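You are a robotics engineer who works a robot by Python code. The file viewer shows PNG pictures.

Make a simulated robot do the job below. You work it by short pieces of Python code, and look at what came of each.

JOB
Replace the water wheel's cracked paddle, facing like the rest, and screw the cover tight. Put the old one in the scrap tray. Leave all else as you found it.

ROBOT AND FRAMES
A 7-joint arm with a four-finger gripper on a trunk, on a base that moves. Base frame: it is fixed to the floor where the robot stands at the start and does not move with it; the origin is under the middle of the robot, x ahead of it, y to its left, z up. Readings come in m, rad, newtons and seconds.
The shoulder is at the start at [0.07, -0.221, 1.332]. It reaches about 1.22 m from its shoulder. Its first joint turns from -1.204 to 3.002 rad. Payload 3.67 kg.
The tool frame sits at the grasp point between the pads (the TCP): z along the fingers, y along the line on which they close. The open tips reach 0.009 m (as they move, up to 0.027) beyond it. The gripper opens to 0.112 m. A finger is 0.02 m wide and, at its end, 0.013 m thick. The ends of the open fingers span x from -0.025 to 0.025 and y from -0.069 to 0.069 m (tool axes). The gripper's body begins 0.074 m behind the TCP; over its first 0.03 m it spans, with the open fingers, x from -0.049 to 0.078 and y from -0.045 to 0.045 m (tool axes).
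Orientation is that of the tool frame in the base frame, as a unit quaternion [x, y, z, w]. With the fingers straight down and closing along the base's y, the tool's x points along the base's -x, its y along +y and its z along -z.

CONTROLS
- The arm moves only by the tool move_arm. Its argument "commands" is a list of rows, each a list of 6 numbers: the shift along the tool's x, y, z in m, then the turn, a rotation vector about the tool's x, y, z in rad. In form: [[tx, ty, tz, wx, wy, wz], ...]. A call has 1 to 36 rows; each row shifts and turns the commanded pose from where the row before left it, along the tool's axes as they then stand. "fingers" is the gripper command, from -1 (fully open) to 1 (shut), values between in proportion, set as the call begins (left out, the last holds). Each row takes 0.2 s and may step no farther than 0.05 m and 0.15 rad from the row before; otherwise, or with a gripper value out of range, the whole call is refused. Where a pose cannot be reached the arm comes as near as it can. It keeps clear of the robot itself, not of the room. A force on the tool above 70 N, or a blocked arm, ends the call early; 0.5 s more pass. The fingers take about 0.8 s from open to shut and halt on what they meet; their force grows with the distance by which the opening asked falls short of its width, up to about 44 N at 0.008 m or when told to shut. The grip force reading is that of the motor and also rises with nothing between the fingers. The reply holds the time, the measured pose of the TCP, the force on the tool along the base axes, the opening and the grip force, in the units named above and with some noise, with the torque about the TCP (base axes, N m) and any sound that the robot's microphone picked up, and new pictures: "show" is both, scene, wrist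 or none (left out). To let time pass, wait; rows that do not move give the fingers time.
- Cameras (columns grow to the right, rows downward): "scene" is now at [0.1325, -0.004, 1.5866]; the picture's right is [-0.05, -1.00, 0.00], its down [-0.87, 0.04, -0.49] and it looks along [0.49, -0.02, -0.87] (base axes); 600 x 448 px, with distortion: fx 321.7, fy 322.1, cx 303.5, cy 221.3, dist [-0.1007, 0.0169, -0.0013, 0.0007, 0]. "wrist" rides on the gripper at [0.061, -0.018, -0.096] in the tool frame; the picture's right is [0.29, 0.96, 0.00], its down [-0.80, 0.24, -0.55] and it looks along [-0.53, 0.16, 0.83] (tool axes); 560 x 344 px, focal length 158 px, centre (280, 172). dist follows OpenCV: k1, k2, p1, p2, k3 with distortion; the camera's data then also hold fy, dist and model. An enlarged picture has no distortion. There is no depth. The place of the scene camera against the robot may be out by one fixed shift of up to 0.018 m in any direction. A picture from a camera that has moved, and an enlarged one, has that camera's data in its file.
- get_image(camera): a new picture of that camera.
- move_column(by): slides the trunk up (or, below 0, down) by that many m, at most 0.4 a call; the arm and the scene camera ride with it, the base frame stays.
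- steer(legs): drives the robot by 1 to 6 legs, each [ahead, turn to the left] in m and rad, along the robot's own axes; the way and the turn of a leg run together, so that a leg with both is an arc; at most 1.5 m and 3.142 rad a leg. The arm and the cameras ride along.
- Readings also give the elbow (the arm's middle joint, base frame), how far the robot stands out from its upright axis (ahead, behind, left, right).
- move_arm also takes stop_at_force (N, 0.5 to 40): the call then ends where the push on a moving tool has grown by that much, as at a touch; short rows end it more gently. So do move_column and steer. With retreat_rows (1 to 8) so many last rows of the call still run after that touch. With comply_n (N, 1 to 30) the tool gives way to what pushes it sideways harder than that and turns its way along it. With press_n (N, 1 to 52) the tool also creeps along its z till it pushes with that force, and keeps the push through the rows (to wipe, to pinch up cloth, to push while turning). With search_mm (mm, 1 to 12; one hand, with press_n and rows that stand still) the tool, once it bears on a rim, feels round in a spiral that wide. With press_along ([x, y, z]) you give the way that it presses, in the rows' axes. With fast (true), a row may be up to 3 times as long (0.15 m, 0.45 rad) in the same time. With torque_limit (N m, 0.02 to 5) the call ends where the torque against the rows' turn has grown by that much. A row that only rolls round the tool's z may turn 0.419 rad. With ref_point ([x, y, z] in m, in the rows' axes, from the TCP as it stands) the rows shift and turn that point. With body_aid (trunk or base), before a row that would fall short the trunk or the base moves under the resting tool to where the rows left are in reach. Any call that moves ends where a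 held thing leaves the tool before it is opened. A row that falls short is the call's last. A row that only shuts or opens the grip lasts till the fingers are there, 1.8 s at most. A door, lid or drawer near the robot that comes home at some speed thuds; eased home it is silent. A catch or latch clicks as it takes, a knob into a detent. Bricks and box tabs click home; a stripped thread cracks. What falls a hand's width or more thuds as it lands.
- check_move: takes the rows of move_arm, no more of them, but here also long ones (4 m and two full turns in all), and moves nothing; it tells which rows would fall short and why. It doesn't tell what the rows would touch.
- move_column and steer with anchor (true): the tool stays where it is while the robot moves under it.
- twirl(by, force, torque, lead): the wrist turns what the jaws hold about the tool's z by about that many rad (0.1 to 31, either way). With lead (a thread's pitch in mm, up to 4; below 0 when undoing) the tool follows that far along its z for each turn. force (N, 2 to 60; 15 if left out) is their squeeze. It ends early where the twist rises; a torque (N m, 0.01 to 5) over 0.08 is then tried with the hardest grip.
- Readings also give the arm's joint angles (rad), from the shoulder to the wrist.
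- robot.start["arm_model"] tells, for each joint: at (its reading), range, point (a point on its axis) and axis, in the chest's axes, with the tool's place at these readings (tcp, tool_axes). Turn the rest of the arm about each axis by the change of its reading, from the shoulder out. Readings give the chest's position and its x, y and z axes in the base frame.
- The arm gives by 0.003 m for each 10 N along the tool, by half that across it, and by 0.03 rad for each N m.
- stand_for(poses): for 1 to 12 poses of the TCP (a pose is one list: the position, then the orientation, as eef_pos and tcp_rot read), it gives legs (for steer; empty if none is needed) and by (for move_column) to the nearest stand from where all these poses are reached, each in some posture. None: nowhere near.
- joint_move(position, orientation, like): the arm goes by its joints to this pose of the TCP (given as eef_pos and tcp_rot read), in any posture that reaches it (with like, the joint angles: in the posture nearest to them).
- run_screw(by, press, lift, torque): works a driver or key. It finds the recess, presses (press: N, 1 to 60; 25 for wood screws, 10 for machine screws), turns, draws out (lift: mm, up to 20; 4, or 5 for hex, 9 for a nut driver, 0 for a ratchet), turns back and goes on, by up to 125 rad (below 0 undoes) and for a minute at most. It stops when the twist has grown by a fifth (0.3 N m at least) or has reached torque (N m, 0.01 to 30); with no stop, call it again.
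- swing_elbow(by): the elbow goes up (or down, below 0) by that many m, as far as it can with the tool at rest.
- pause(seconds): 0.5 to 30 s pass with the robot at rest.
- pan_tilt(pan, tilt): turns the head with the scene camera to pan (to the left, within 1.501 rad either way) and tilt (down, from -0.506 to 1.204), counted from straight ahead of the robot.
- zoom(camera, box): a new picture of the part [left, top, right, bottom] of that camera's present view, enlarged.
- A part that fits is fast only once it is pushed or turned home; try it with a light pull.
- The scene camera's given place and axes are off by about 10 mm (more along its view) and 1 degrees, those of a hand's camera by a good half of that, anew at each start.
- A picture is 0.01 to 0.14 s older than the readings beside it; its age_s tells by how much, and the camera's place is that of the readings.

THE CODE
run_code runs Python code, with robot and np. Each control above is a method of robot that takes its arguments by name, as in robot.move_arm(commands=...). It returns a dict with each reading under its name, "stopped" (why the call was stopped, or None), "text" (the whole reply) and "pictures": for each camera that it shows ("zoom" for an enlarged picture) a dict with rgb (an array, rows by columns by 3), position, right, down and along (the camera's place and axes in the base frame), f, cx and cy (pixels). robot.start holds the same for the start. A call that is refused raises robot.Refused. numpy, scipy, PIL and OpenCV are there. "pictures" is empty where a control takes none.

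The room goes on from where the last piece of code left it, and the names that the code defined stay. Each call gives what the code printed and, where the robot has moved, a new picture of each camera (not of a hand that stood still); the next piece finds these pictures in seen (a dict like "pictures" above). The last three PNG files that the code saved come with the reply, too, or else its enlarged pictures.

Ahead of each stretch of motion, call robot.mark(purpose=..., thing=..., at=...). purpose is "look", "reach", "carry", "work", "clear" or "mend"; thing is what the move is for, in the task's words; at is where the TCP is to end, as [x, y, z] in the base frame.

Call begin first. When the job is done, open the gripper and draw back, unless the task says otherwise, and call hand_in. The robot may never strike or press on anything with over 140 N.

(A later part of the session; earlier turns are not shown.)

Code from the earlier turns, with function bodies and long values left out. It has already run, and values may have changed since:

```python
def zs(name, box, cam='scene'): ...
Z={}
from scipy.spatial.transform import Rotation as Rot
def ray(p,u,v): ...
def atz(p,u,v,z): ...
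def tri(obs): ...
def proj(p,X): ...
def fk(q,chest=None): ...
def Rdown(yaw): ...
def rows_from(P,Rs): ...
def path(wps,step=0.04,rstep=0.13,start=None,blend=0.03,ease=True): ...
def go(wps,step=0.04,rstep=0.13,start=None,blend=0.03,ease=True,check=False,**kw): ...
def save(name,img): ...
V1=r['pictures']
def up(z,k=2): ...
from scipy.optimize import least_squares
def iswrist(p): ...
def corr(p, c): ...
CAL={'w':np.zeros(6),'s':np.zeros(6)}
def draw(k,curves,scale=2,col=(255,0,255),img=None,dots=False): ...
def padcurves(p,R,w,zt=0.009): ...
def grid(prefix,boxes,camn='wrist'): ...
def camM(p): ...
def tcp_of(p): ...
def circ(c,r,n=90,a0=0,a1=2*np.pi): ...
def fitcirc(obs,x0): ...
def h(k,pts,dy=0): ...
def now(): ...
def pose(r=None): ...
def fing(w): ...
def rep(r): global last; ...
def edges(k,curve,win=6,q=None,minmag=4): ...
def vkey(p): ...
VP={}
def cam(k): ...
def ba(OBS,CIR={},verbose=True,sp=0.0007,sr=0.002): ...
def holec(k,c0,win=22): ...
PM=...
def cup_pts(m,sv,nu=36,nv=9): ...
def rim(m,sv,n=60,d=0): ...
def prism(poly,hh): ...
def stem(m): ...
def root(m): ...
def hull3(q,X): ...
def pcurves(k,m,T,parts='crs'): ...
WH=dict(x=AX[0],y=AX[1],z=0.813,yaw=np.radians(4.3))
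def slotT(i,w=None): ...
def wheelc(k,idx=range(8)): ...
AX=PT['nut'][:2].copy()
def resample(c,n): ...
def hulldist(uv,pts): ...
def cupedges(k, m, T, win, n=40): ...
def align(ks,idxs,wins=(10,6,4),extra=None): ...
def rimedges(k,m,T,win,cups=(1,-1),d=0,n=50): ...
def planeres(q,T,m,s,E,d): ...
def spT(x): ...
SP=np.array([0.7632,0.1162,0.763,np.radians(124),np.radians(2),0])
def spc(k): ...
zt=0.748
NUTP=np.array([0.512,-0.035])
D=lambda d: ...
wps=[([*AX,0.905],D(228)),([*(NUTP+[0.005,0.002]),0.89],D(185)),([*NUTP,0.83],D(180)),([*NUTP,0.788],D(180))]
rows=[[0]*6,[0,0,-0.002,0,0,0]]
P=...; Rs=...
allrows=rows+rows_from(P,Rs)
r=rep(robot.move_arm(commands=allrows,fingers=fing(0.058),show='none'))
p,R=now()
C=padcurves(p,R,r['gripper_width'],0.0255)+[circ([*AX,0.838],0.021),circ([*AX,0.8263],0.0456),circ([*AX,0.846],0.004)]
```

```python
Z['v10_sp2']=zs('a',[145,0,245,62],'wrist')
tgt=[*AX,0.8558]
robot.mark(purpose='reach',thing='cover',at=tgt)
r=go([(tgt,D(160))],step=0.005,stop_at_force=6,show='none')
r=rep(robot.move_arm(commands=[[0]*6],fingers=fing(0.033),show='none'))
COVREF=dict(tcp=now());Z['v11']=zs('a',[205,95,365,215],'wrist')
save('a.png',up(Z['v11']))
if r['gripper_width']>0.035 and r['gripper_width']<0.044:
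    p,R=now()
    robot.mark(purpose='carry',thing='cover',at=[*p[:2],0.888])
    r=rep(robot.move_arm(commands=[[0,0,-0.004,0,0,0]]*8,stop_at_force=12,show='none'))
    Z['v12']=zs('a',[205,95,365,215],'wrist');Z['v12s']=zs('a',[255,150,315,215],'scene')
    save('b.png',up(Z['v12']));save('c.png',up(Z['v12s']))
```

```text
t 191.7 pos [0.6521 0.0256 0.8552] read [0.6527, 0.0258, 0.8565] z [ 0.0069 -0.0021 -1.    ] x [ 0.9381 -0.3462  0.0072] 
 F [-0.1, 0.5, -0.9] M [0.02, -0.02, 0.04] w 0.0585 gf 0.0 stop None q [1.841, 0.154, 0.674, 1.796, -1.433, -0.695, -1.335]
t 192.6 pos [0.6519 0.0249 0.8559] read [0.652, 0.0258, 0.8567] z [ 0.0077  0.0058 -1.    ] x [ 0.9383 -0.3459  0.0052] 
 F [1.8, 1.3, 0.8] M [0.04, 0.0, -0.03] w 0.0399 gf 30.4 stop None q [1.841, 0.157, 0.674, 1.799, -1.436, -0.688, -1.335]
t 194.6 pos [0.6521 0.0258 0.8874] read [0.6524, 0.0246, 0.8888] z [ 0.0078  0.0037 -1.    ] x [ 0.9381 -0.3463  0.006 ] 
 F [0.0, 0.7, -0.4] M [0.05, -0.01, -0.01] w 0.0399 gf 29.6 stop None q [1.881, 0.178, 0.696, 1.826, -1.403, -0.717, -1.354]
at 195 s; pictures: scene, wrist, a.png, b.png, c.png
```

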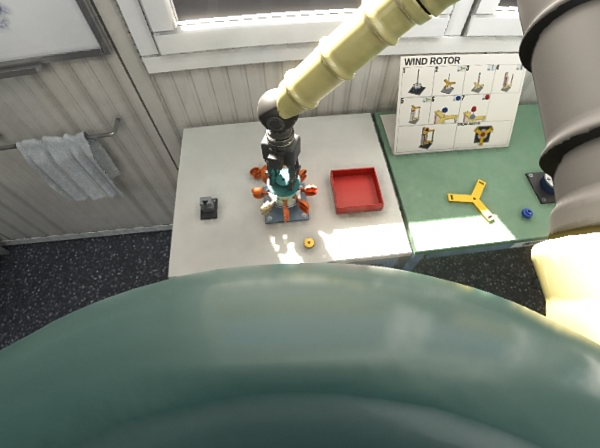

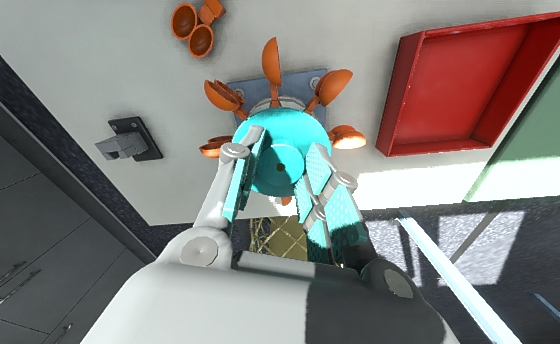

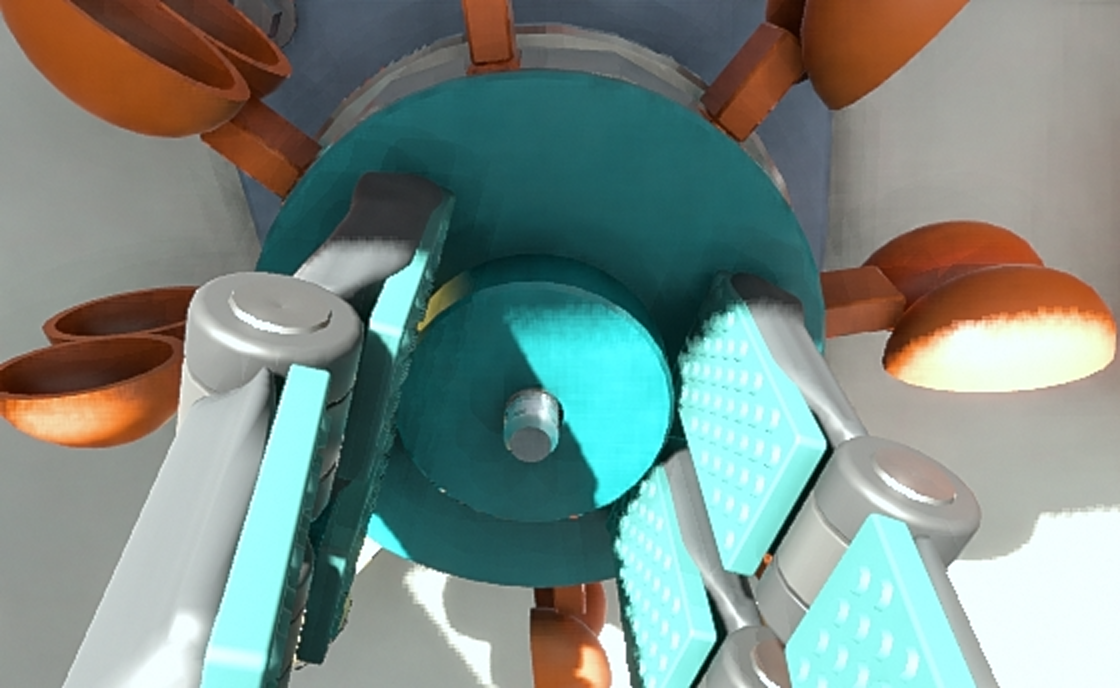

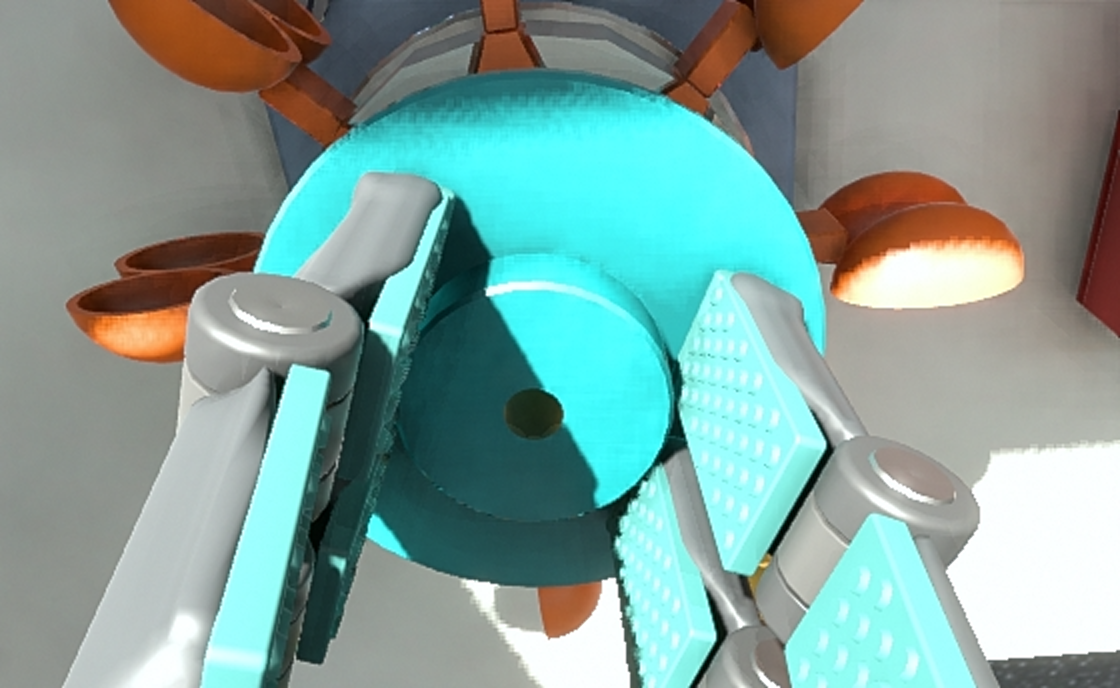

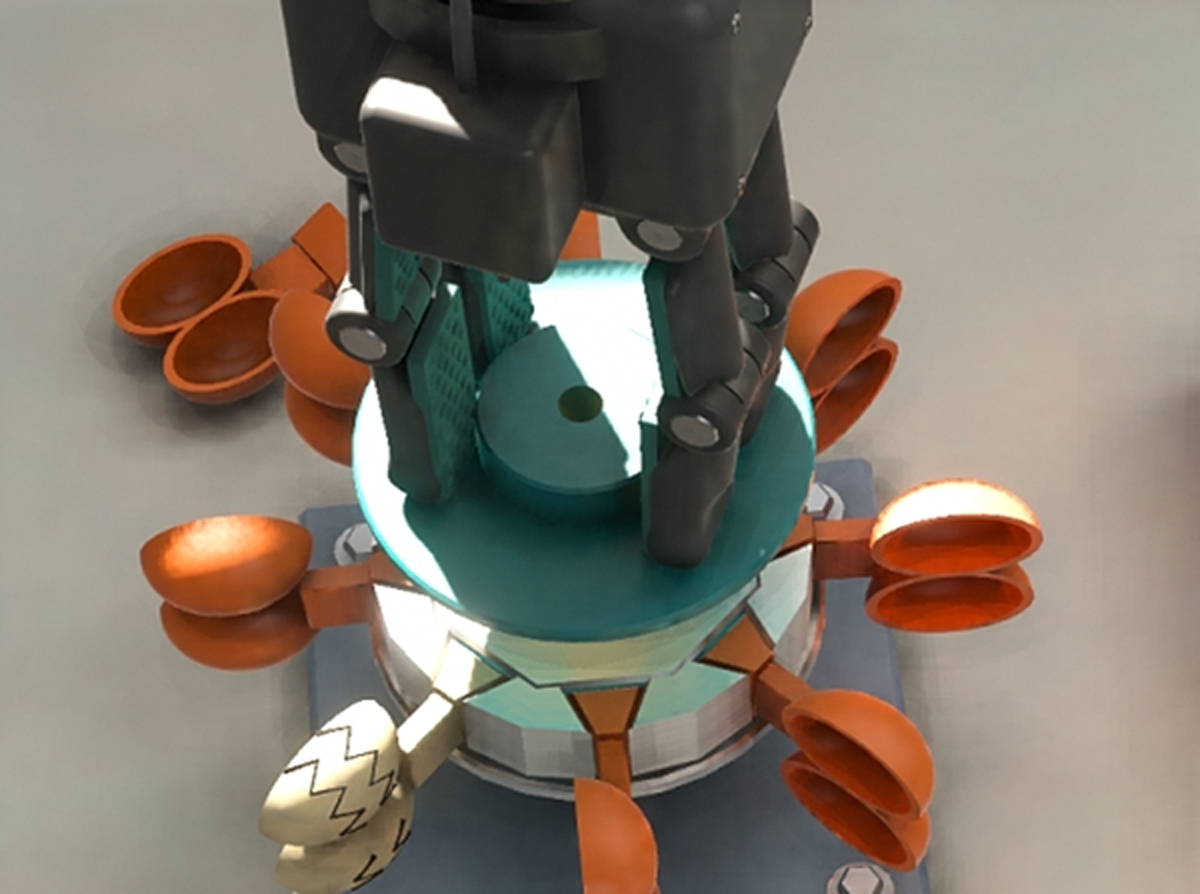

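```python
Z['v12_sp']=zs('a',[150,0,250,62],'wrist');Z['v12_w']=zs('a',[180,30,390,160],'wrist')
COVP=np.array([0.53,-0.145])
robot.mark(purpose='carry',thing='cover',at=[*COVP,0.782])
wps=[([0.62,-0.02,0.895],D(158)),([*(COVP+[0.003,0.004]),0.875],D(150)),([*COVP,0.83],D(150)),([*COVP,0.792],D(150))]
go(wps,check=True,step=0.03,blend=0.025)
r=go(wps,step=0.03,blend=0.025,show='none')
r=go([([*COVP,0.776],D(150))],step=0.003,ease=False,stop_at_force=3,show='none')
COVPARK=now()
Z['v13']=zs('a',[205,95,365,215],'wrist');Z['v13s']=zs('a',[262,168,308,206],'scene');Z['v13s2']=zs('a',[255,180,295,215],'scene')
save('a.png',up(Z['v13']));save('b.png',up(Z['v13s']));save('c.png',up(Z['v13s2']))
```

```text
11 every row is in reach
t 197.2 pos [ 0.5303 -0.145   0.7908] read [0.5305, -0.1453, 0.7916] z [-0.0058  0.0021 -1.    ] x [ 0.8653 -0.5013 -0.0061] 
 F [-0.2, -0.2, -0.1] M [0.01, 0.01, 0.0] w 0.0399 gf 26.3 stop None q [1.817, 0.389, 0.461, 2.091, -1.958, -0.586, -0.846]
t 198.8 pos [ 0.5308 -0.1448  0.781 ] read [0.5308, -0.1458, 0.7818] z [ 0.005  0.004 -1.   ] x [ 0.8653 -0.5012  0.0023] 
 F [-0.8, -0.1, 0.2] M [0.05, -0.01, 0.04] w 0.0399 gf 26.6 stop stopped in row 5: the force on the tool changed by as much as was asked; the commanded pose now lies on the row's line, as far along as the tool got q [1.798, 0.389, 0.463, 2.079, -1.995, -0.588, -0.82]
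at 199 s; pictures: scene, wrist, a.png, b.png, c.png
```

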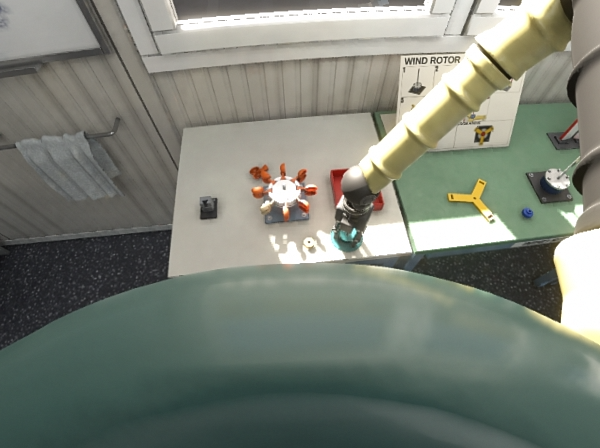

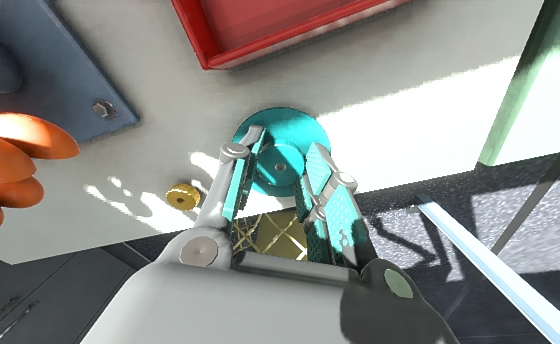

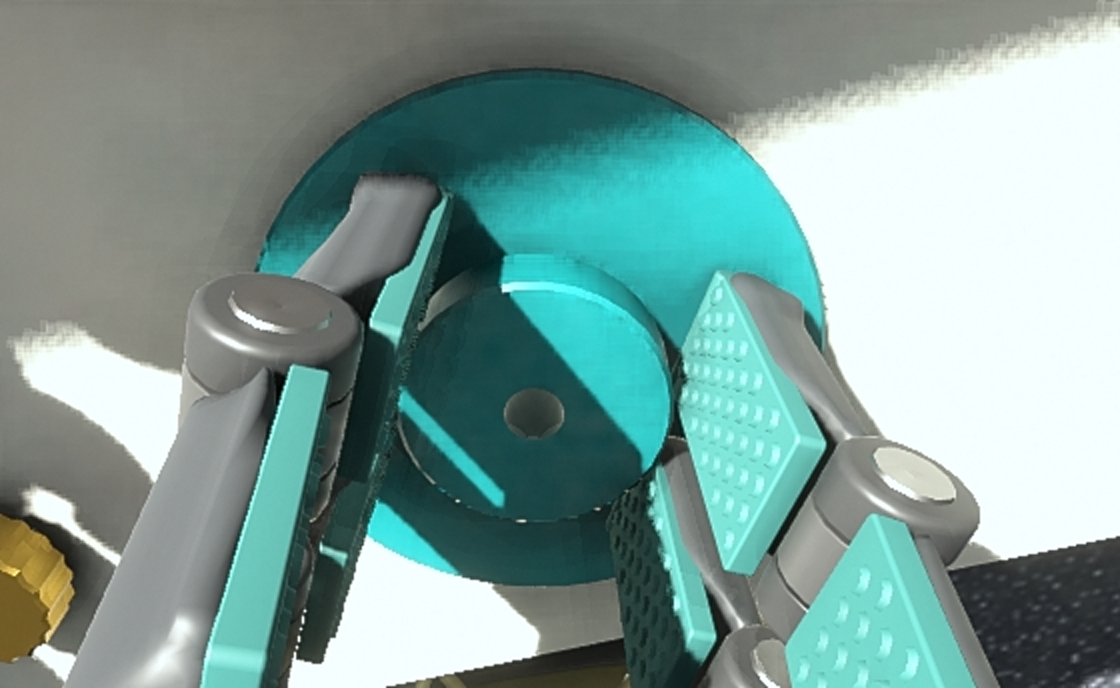

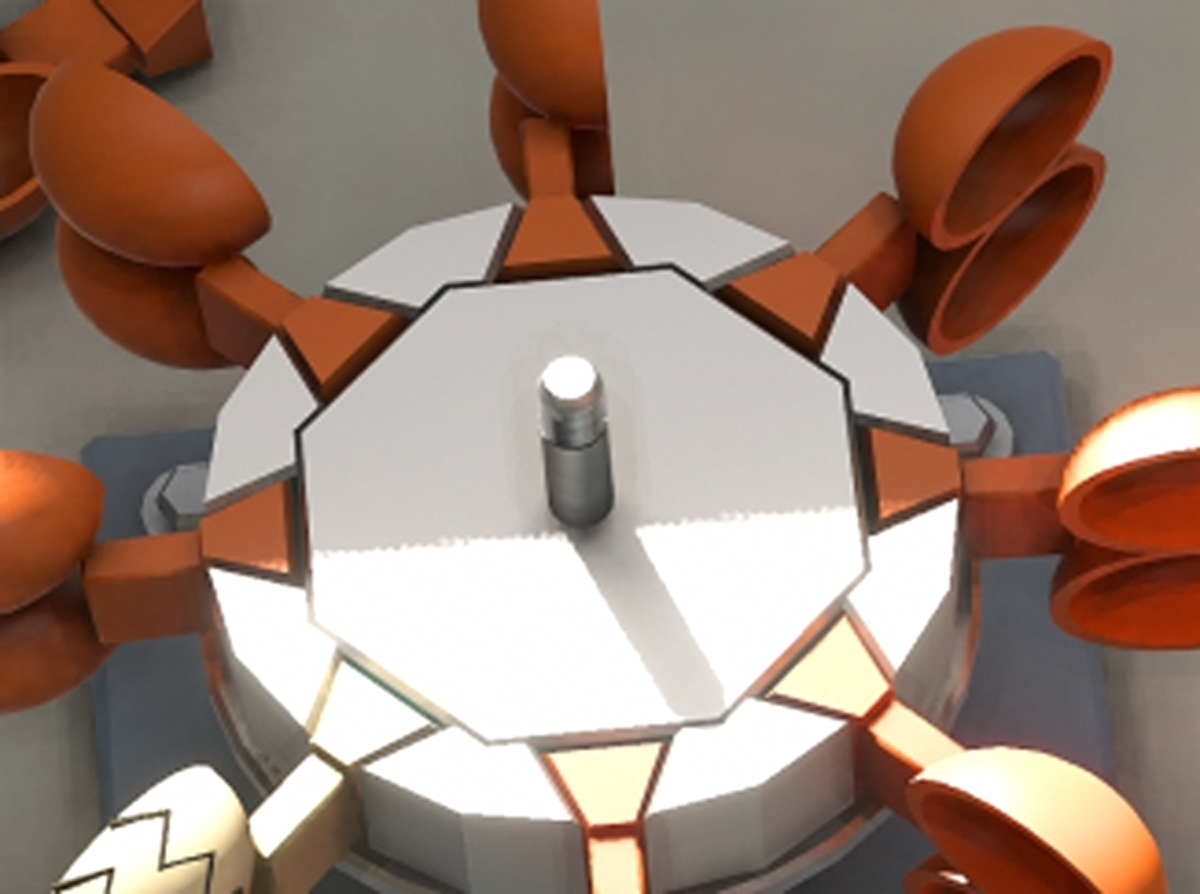

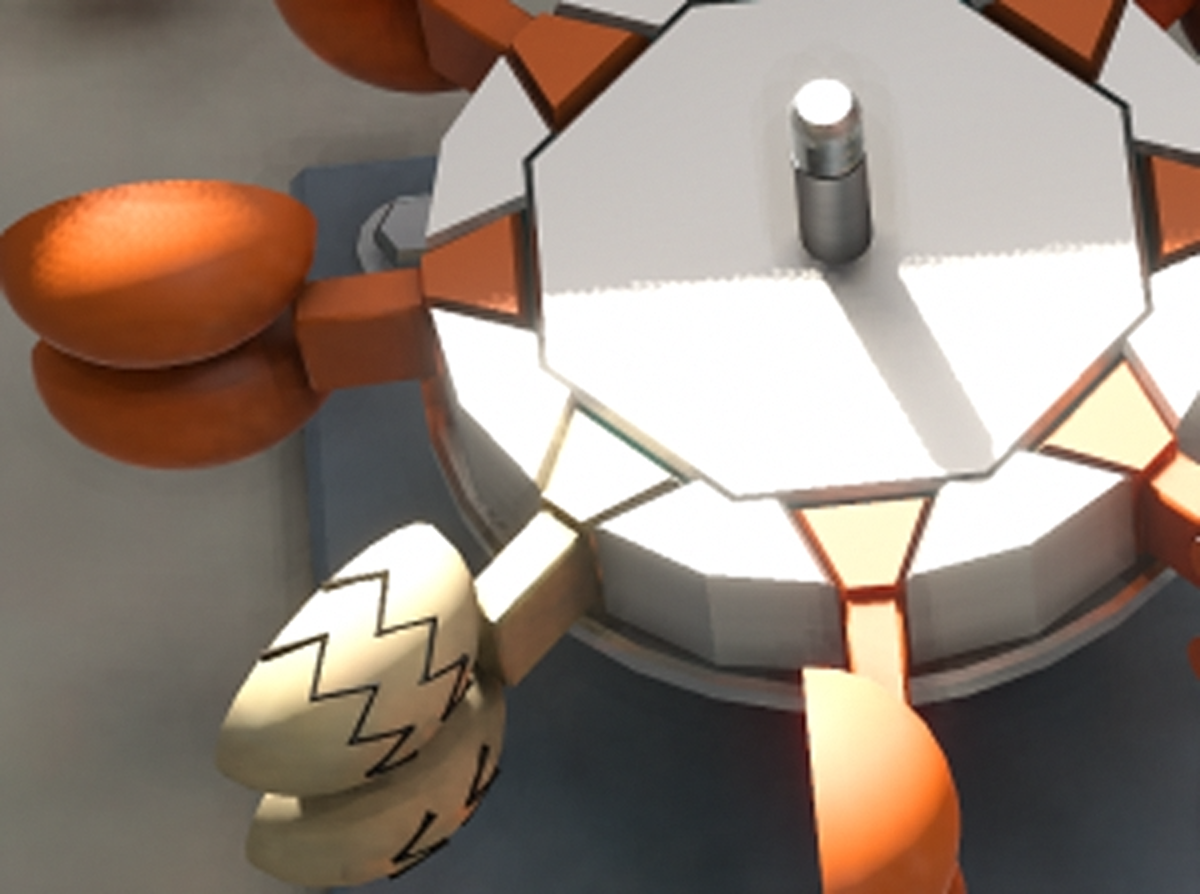

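```python
T3=slotT(3);yaw3=np.degrees(WH['yaw'])+135
G=T3[0]+T3[1].apply([PM['rc'],-0.0014,0]);print(G,yaw3)
p,R=now()
robot.mark(purpose='clear',thing='cover',at=[*p[:2],0.82])
r=rep(robot.move_arm(commands=[[0]*6,[0,0,-0.004,0,0,0],[0,0,-0.016,0,0,0]],fingers=fing(0.052),show='none'))
robot.mark(purpose='reach',thing='cracked paddle',at=[*G[:2],0.84])
wps=[([0.535,-0.13,0.88],D(149)),([*G[:2],0.905],D(yaw3)),([*G[:2],0.875],D(yaw3))]
r=go(wps,step=0.035,blend=0.03,fingers=fing(0.03),show='none')
Z['v14']=zs('a',[205,95,365,215],'wrist');Z['v14_w']=zs('a',[150,10,420,176],'wrist');Z['v14_slot']=zs('a',[245,85,339,143],'wrist')
Z['v14_s']=zs('a',[235,150,315,230],'scene')
p,R=now()
C=padcurves(p,R,r['gripper_width'],0.027)
save('a.png',draw('v14_w',C+wheelc('v14_w')));save('b.png',up(Z['v14_slot']));save('c.png',up(Z['v14']))
```

```text
[0.5975 0.0767 0.8124] 138.93324299601474
t 200.1 pos [ 0.5292 -0.1456  0.8018] read [0.5297, -0.1456, 0.8032] z [ 0.0037 -0.0044 -1.    ] x [ 0.8692 -0.4944  0.0054] 
 F [-0.2, 0.2, 0.5] M [0.03, -0.03, 0.02] w 0.0519 gf 0.0 stop None q [1.841, 0.382, 0.456, 2.108, -1.963, -0.59, -0.838]
t 202.6 pos [0.5976 0.0777 0.8751] read [0.599, 0.077, 0.8758] z [-0.0044  0.0014 -1.    ] x [ 0.7513 -0.66   -0.0042] 
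 F [-0.2, 0.6, -0.1] M [-0.01, 0.0, 0.02] w 0.0301 gf 0.0 stop None q [1.866, 0.082, 0.719, 1.873, -1.459, -0.71, -0.817]
at 203 s; pictures: scene, wrist, a.png, b.png, c.png
```

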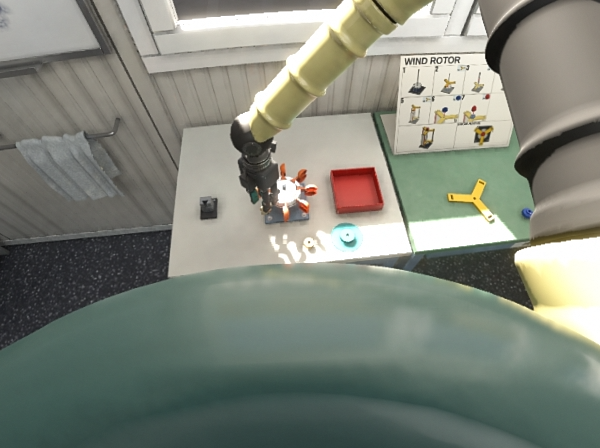

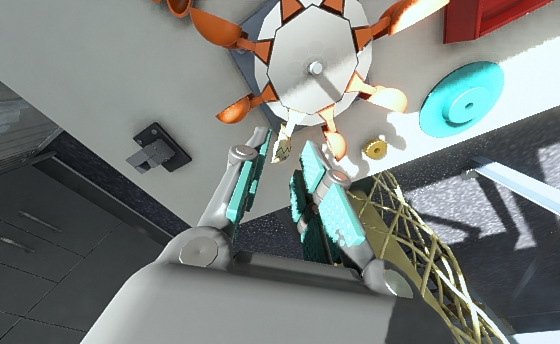

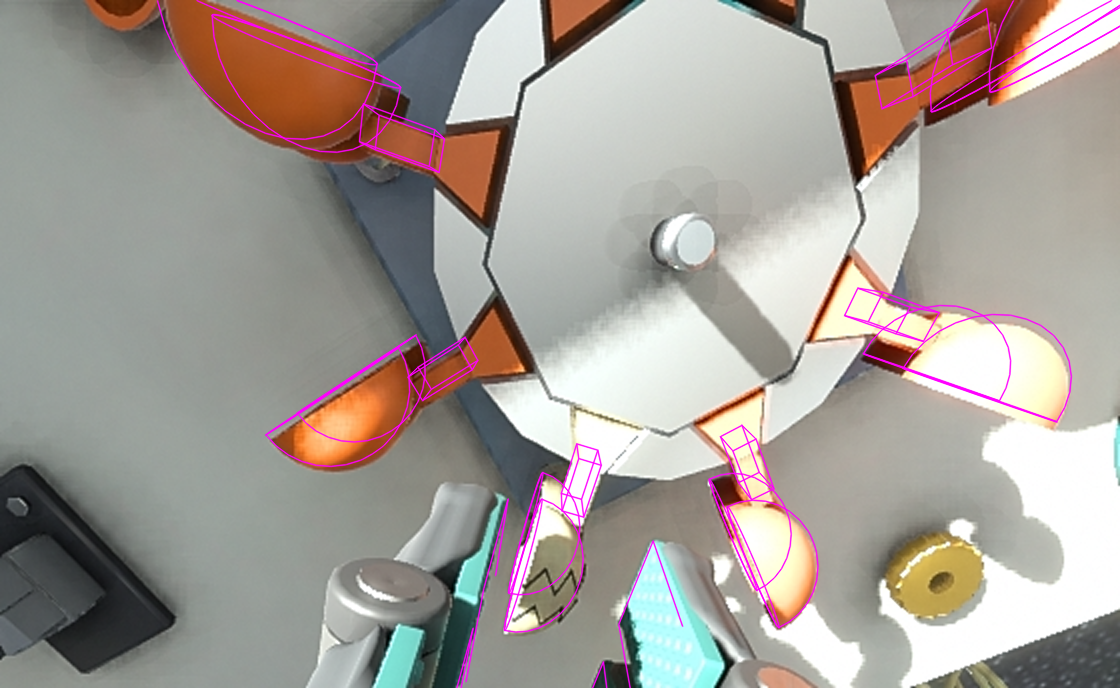

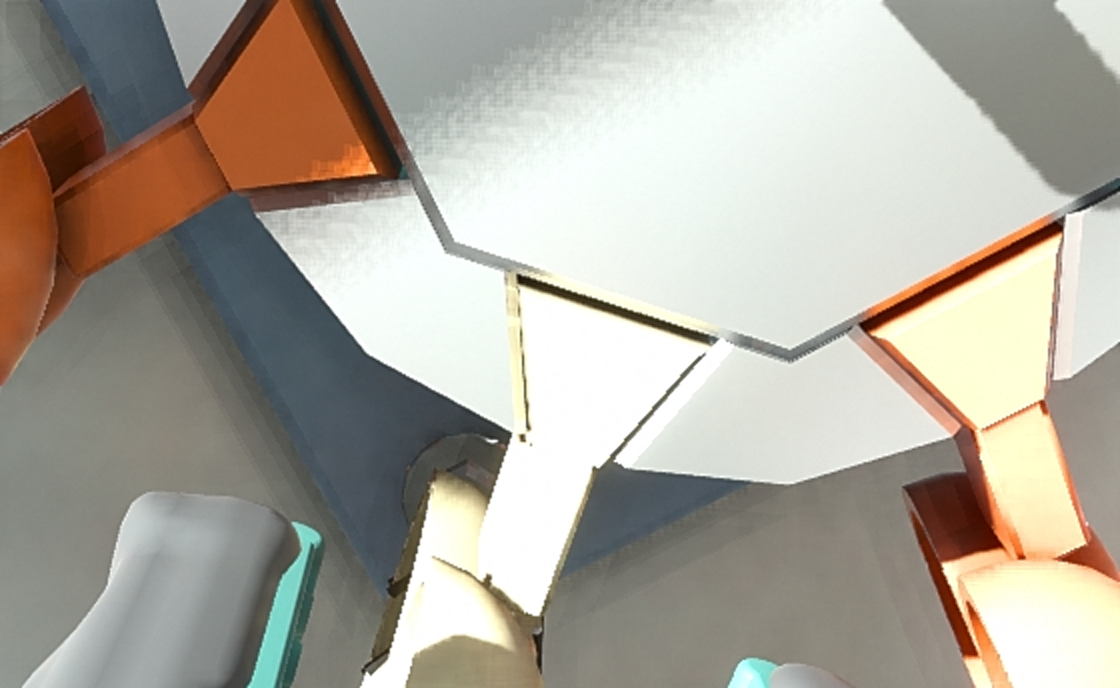

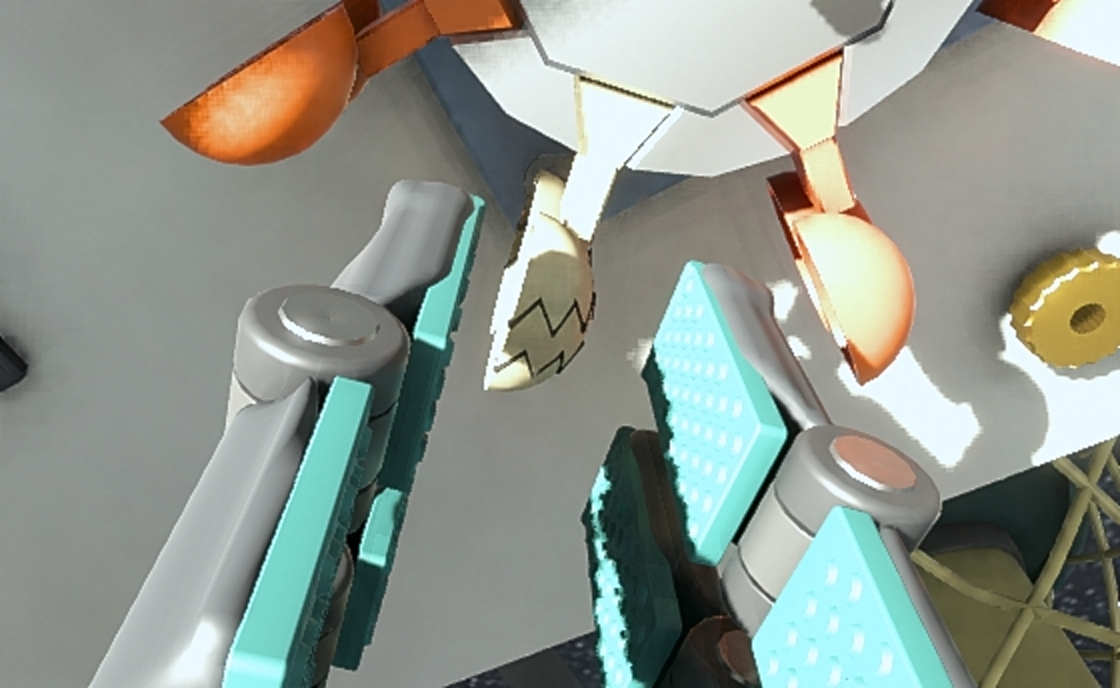

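```python
grid('v14_',[[220,20,314,78],[290,20,384,78],[215,65,309,123],[300,80,394,138],[265,40,359,98]])
tgt=[*G[:2],0.840]
robot.mark(purpose='reach',thing='cracked paddle',at=tgt)
r=go([(tgt,D(yaw3))],step=0.006,stop_at_force=5,show='none')
if not r['stopped']:
    r=rep(robot.move_arm(commands=[[0]*6],fingers=fing(0.008),show='none'))
    Z['v15']=zs('a',[205,95,365,215],'wrist');Z['v15_w']=zs('a',[150,10,420,176],'wrist');save('a.png',up(Z['v15']))
    p,R=now()
    robot.mark(purpose='work',thing='cracked paddle',at=[*p[:2],0.868])
    r=rep(robot.move_arm(commands=[[0,0,-0.003,0,0,0]]*9,stop_at_force=15,show='none'));print(r['text'])
    Z['v16']=zs('a',[205,95,365,215],'wrist');Z['v16s']=zs('a',[250,175,300,225],'scene')
    save('b.png',up(Z['v16']));save('c.png',up(Z['v16s']))
```

```text
t 204.6 pos [0.5989 0.0755 0.8408] read [0.5998, 0.0759, 0.8415] z [ 0.0035  0.0003 -1.    ] x [ 0.7518 -0.6594  0.0024] 
 F [0.1, -0.5, 0.1] M [0.01, -0.03, 0.02] w 0.0301 gf 0.0 stop None q [1.826, 0.058, 0.688, 1.843, -1.508, -0.679, -0.785]
t 205.6 pos [0.5982 0.0759 0.8404] read [0.5989, 0.075, 0.8411] z [ 0.0021 -0.0027 -1.    ] x [ 0.754  -0.6568  0.0034] 
 F [-0.3, -3.1, -0.1] M [-0.05, -0.01, -0.1] w 0.0144 gf 28.3 stop None q [1.824, 0.059, 0.688, 1.843, -1.504, -0.681, -0.794]
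t 207.8 pos [0.6003 0.0753 0.8674] read [0.6008, 0.075, 0.8683] z [ 0.0029 -0.0015 -1.    ] x [ 0.7584 -0.6517  0.0032] 
 F [-0.4, 0.2, 0.0] M [0.0, 0.01, -0.01] w 0.0144 gf 28.1 stop None q [1.859, 0.079, 0.712, 1.868, -1.477, -0.702, -0.815]
time: 207.8
eef_pos: [0.6008, 0.075, 0.8683]
tcp_rot: [0.937, -0.349, 0.001, 0.0]
force: [-0.4, 0.2, 0.0]
moment: [0.0, 0.01, -0.01]
gripper_width: 0.0144
grip_force: 28.1
joint angles: [1.859, 0.079, 0.712, 1.868, -1.477, -0.702, -0.815]
elbow: [0.573, -0.2366, 1.4526]
joints allow a turn about the tool's z of: [4.538, -2.094]
trunk travel left (down, up): [-0.781, 0.059]
robot x, y, heading: [-0.0005, 0.0001, -0.003]
stands out: [0.682, 0.28, 0.3, 0.325]
chest position: [0.0007, -0.0002, 1.3328]
chest axes: [[1.0, 0.0, -0.0002], [0.0, 1.0, 0.0002], [0.0002, -0.0002, 1.0]]
head pan, tilt: [-0.049, 1.056]
at 208 s; pictures: scene, wrist, a.png, b.png, c.png
```

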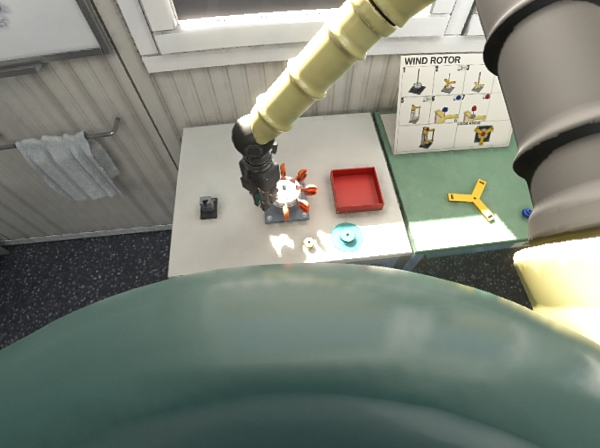

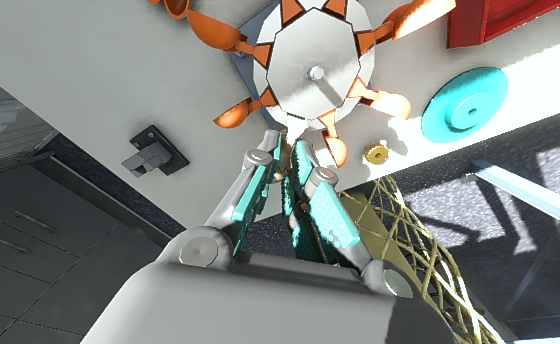

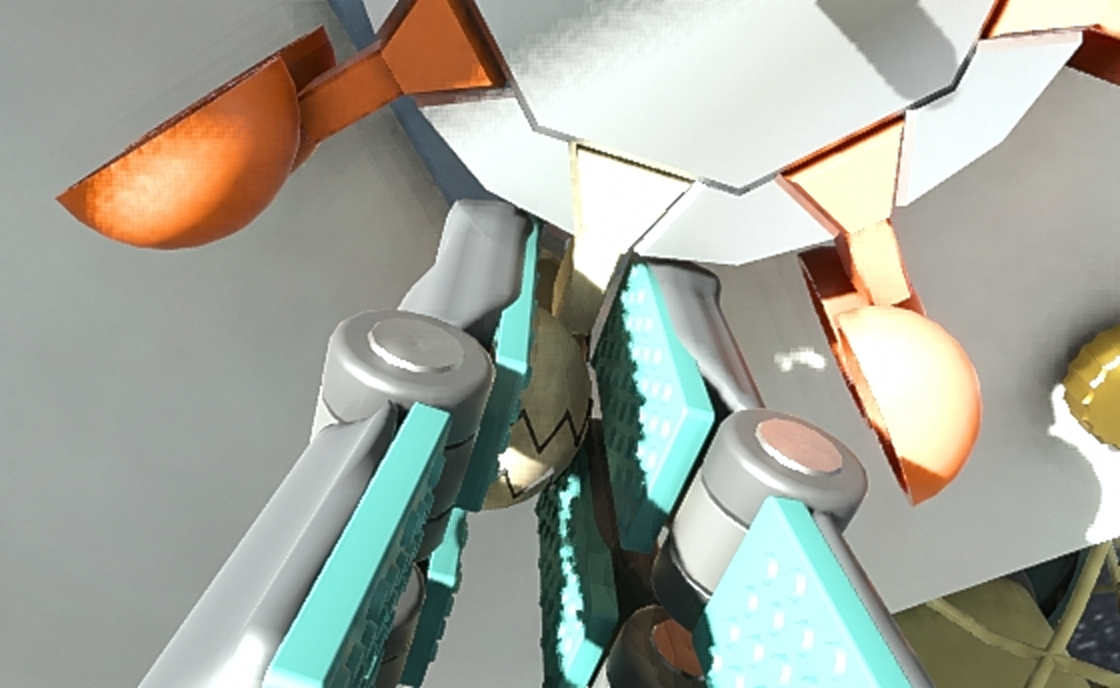

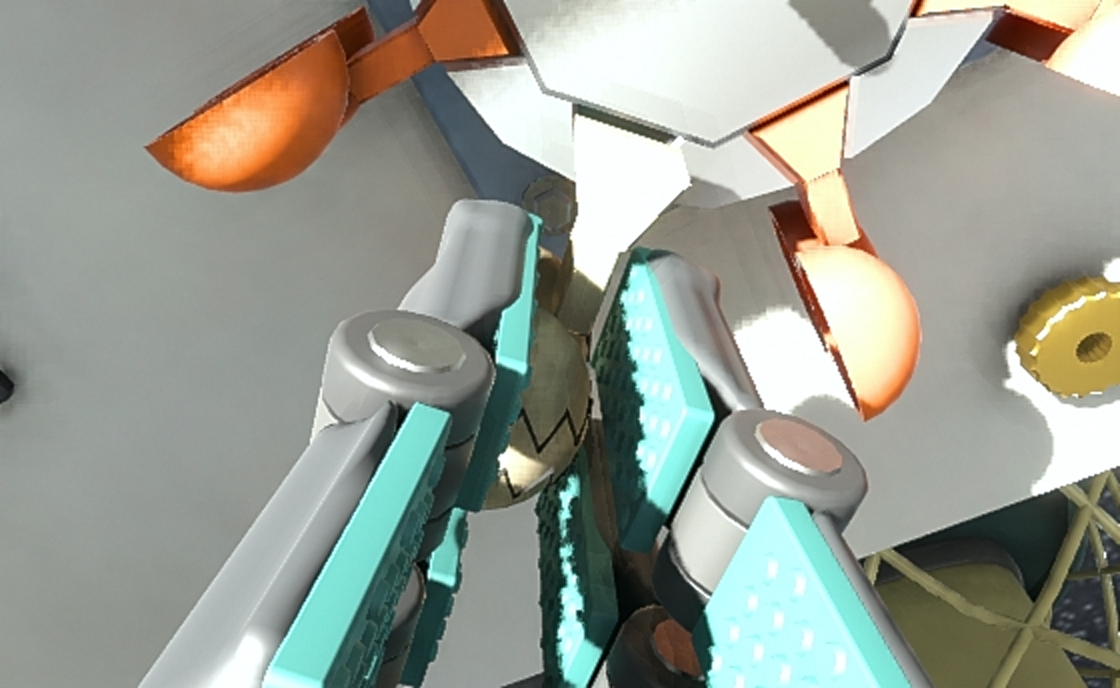

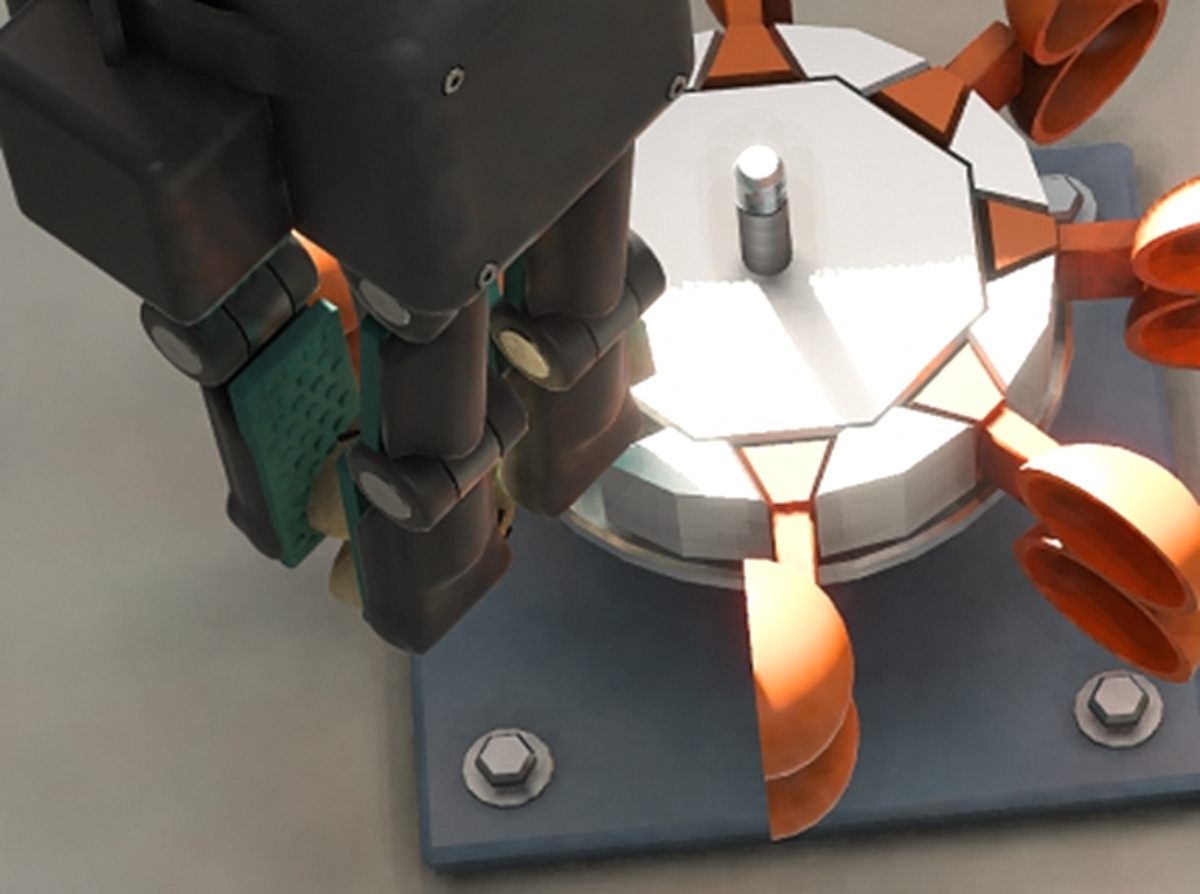

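```python
TR=np.array([0.684,-0.199])
p,R=now()
robot.mark(purpose='carry',thing='cracked paddle',at=[*TR,0.801])
wps=[([*p[:2],0.915],D(135)),([*(TR+[-0.002,0.008]),0.905],D(92)),([*TR,0.85],D(90)),([*TR,0.812],D(90))]
go(wps,check=True,step=0.035,blend=0.025)
r=go(wps,step=0.035,blend=0.025,show='none')
r=go([([*TR,0.794],D(90))],step=0.003,ease=False,stop_at_force=2.5,show='none')
Z['v17']=zs('a',[150,10,420,230],'wrist');Z['v17s']=zs('a',[262,168,308,206],'scene');Z['v17s2']=zs('a',[255,180,295,215],'scene')
save('a.png',up(Z['v17']));save('b.png',up(Z['v17s']))
```

```text
14 every row is in reach
t 211.2 pos [ 0.6824 -0.1987  0.811 ] read [0.682, -0.1996, 0.8112] z [-0.0009  0.0032 -1.    ] x [-0.0041 -1.     -0.0032] 
 F [0.4, -0.3, 0.5] M [-0.03, -0.01, -0.03] w 0.0144 gf 28.0 stop None q [1.845, 0.442, 0.478, 1.792, -1.454, -0.578, -0.426]
t 212.7 pos [ 0.6815 -0.1988  0.8022] read [0.6838, -0.1993, 0.8033] z [-0.0001  0.0051 -1.    ] x [-0.0011 -1.     -0.0051] 
 F [0.0, -1.3, 2.7] M [0.0, -0.01, -0.01] w 0.0144 gf 27.9 stop stopped in row 5: the force on the tool changed by as much as was asked; the commanded pose now lies on the row's line, as far along as the tool got q [1.833, 0.435, 0.475, 1.782, -1.457, -0.567, -0.424]
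at 213 s; pictures: scene, wrist, a.png, b.png
```

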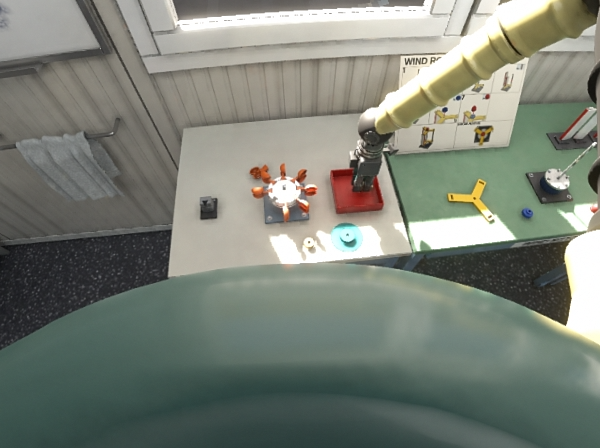

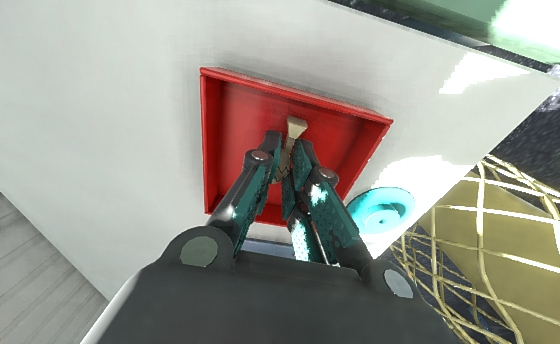

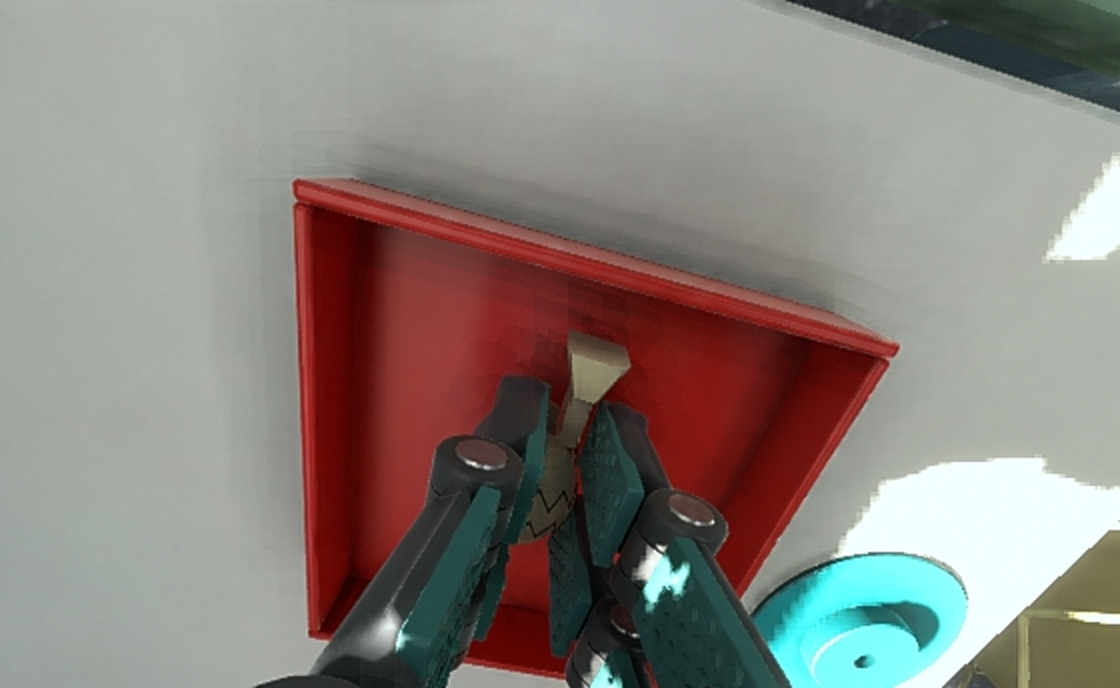

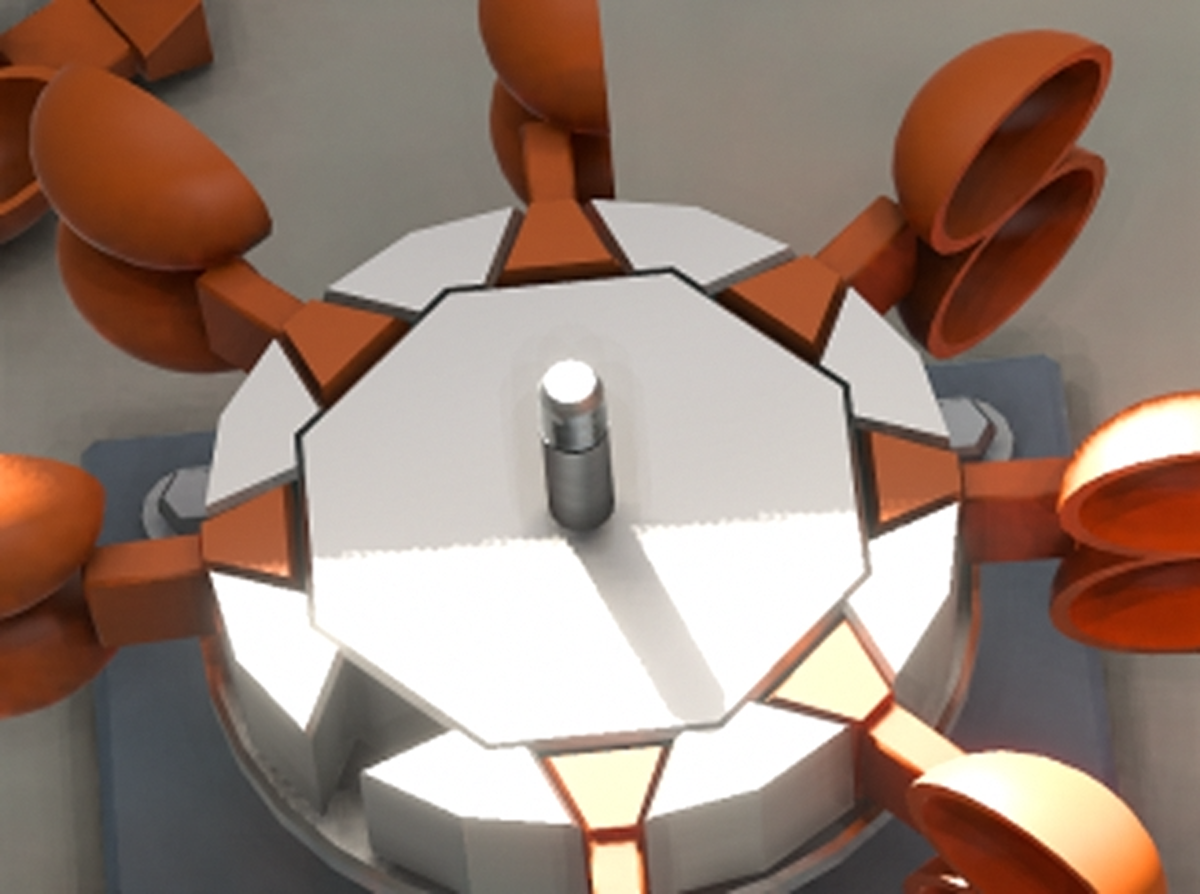

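```python
align(['v10_w','v10'],[[0,1,7,6],[6]]);align(['v12_w'],[[0,1,7,6]]);align(['v14_w','v14','v14_2','v14_3'],[[1,2,4,5],[2,4],[2],[4,5]])
PM['d']=0.0019
sv=[('v12_sp',(1,-1)),('v10_sp2',(1,-1)),('v7_sp',(1,-1)),('v5_sp',(1,-1)),('v4_0',(1,-1)),('spare',(1,-1)),('v1_c',(1,-1)),('w_spare',(1,-1)),('v2_2',(1,-1))]
for win in (5,4,3):
    Dd=[(k,s,E) for k,c in sv for s,E in rimedges(k,PM,spT(SP),win,c,d=PM['d']) if len(E)>3]
    QQ={k:cam(k) for k,_ in sv}
    def res(x): return np.concatenate([planeres(QQ[k],spT(x),PM,s,E,x[6])/0.0003 for k,s,E in Dd]+[[x[5]/0.003]])
    s=least_squares(res,np.r_[SP,PM['d']],x_scale=0.001,loss='cauchy');SP=s.x[:6];PM['d']=s.x[6];print(SP[:3],np.degrees(SP[3:]),PM['d'],np.median(np.abs(s.fun)))
PM.update(rn=0.0452,re=0.0345,wn=0.007,we=0.016,hr=0.016)
def spc(k): 
    T=spT(SP);return pcurves(k,PM,T)+[T[0]+T[1].apply(rim(PM,s,60,PM['d'])) for s in (1,-1)]
save('a.png',np.vstack([draw('v12_sp',spc('v12_sp')),draw('v7_sp',spc('v7_sp'))]));save('b.png',draw('spare',spc('spare')))
def hubc(k,idx=range(8)): return sum([pcurves(k,PM,slotT(i),'rs') for i in idx],[])
save('c.png',np.vstack([draw('v14_0',hubc('v14_0')),draw('v14_slot',hubc('v14_slot'))]))
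```

```text
['v10_w', 'v10'] [-0.0004  0.0002 -0.0011  0.0015  0.0015 -0.0032] 0.30855166009162716 194
['v12_w'] [-0.      0.0003 -0.0012  0.0045  0.0016 -0.0024] 0.4634048879108832 149
['v14_w', 'v14', 'v14_2', 'v14_3'] [-0.0007 -0.0014 -0.0018 -0.0038  0.0014 -0.0018] 0.4621959596412637 232
[0.763  0.1158 0.7639] [126.312    0.2413  -1.5038] 0.0017412698464761298 1.1261571266249222
[0.7631 0.1157 0.7639] [127.1455  -0.3978  -1.5234] 0.0016440009557500057 0.9700490725616956
[0.7632 0.1157 0.7638] [127.6587  -0.9764  -1.5649] 0.0015288563708079806 0.8055883246622217
at 213 s; pictures: a.png, b.png, c.png
```

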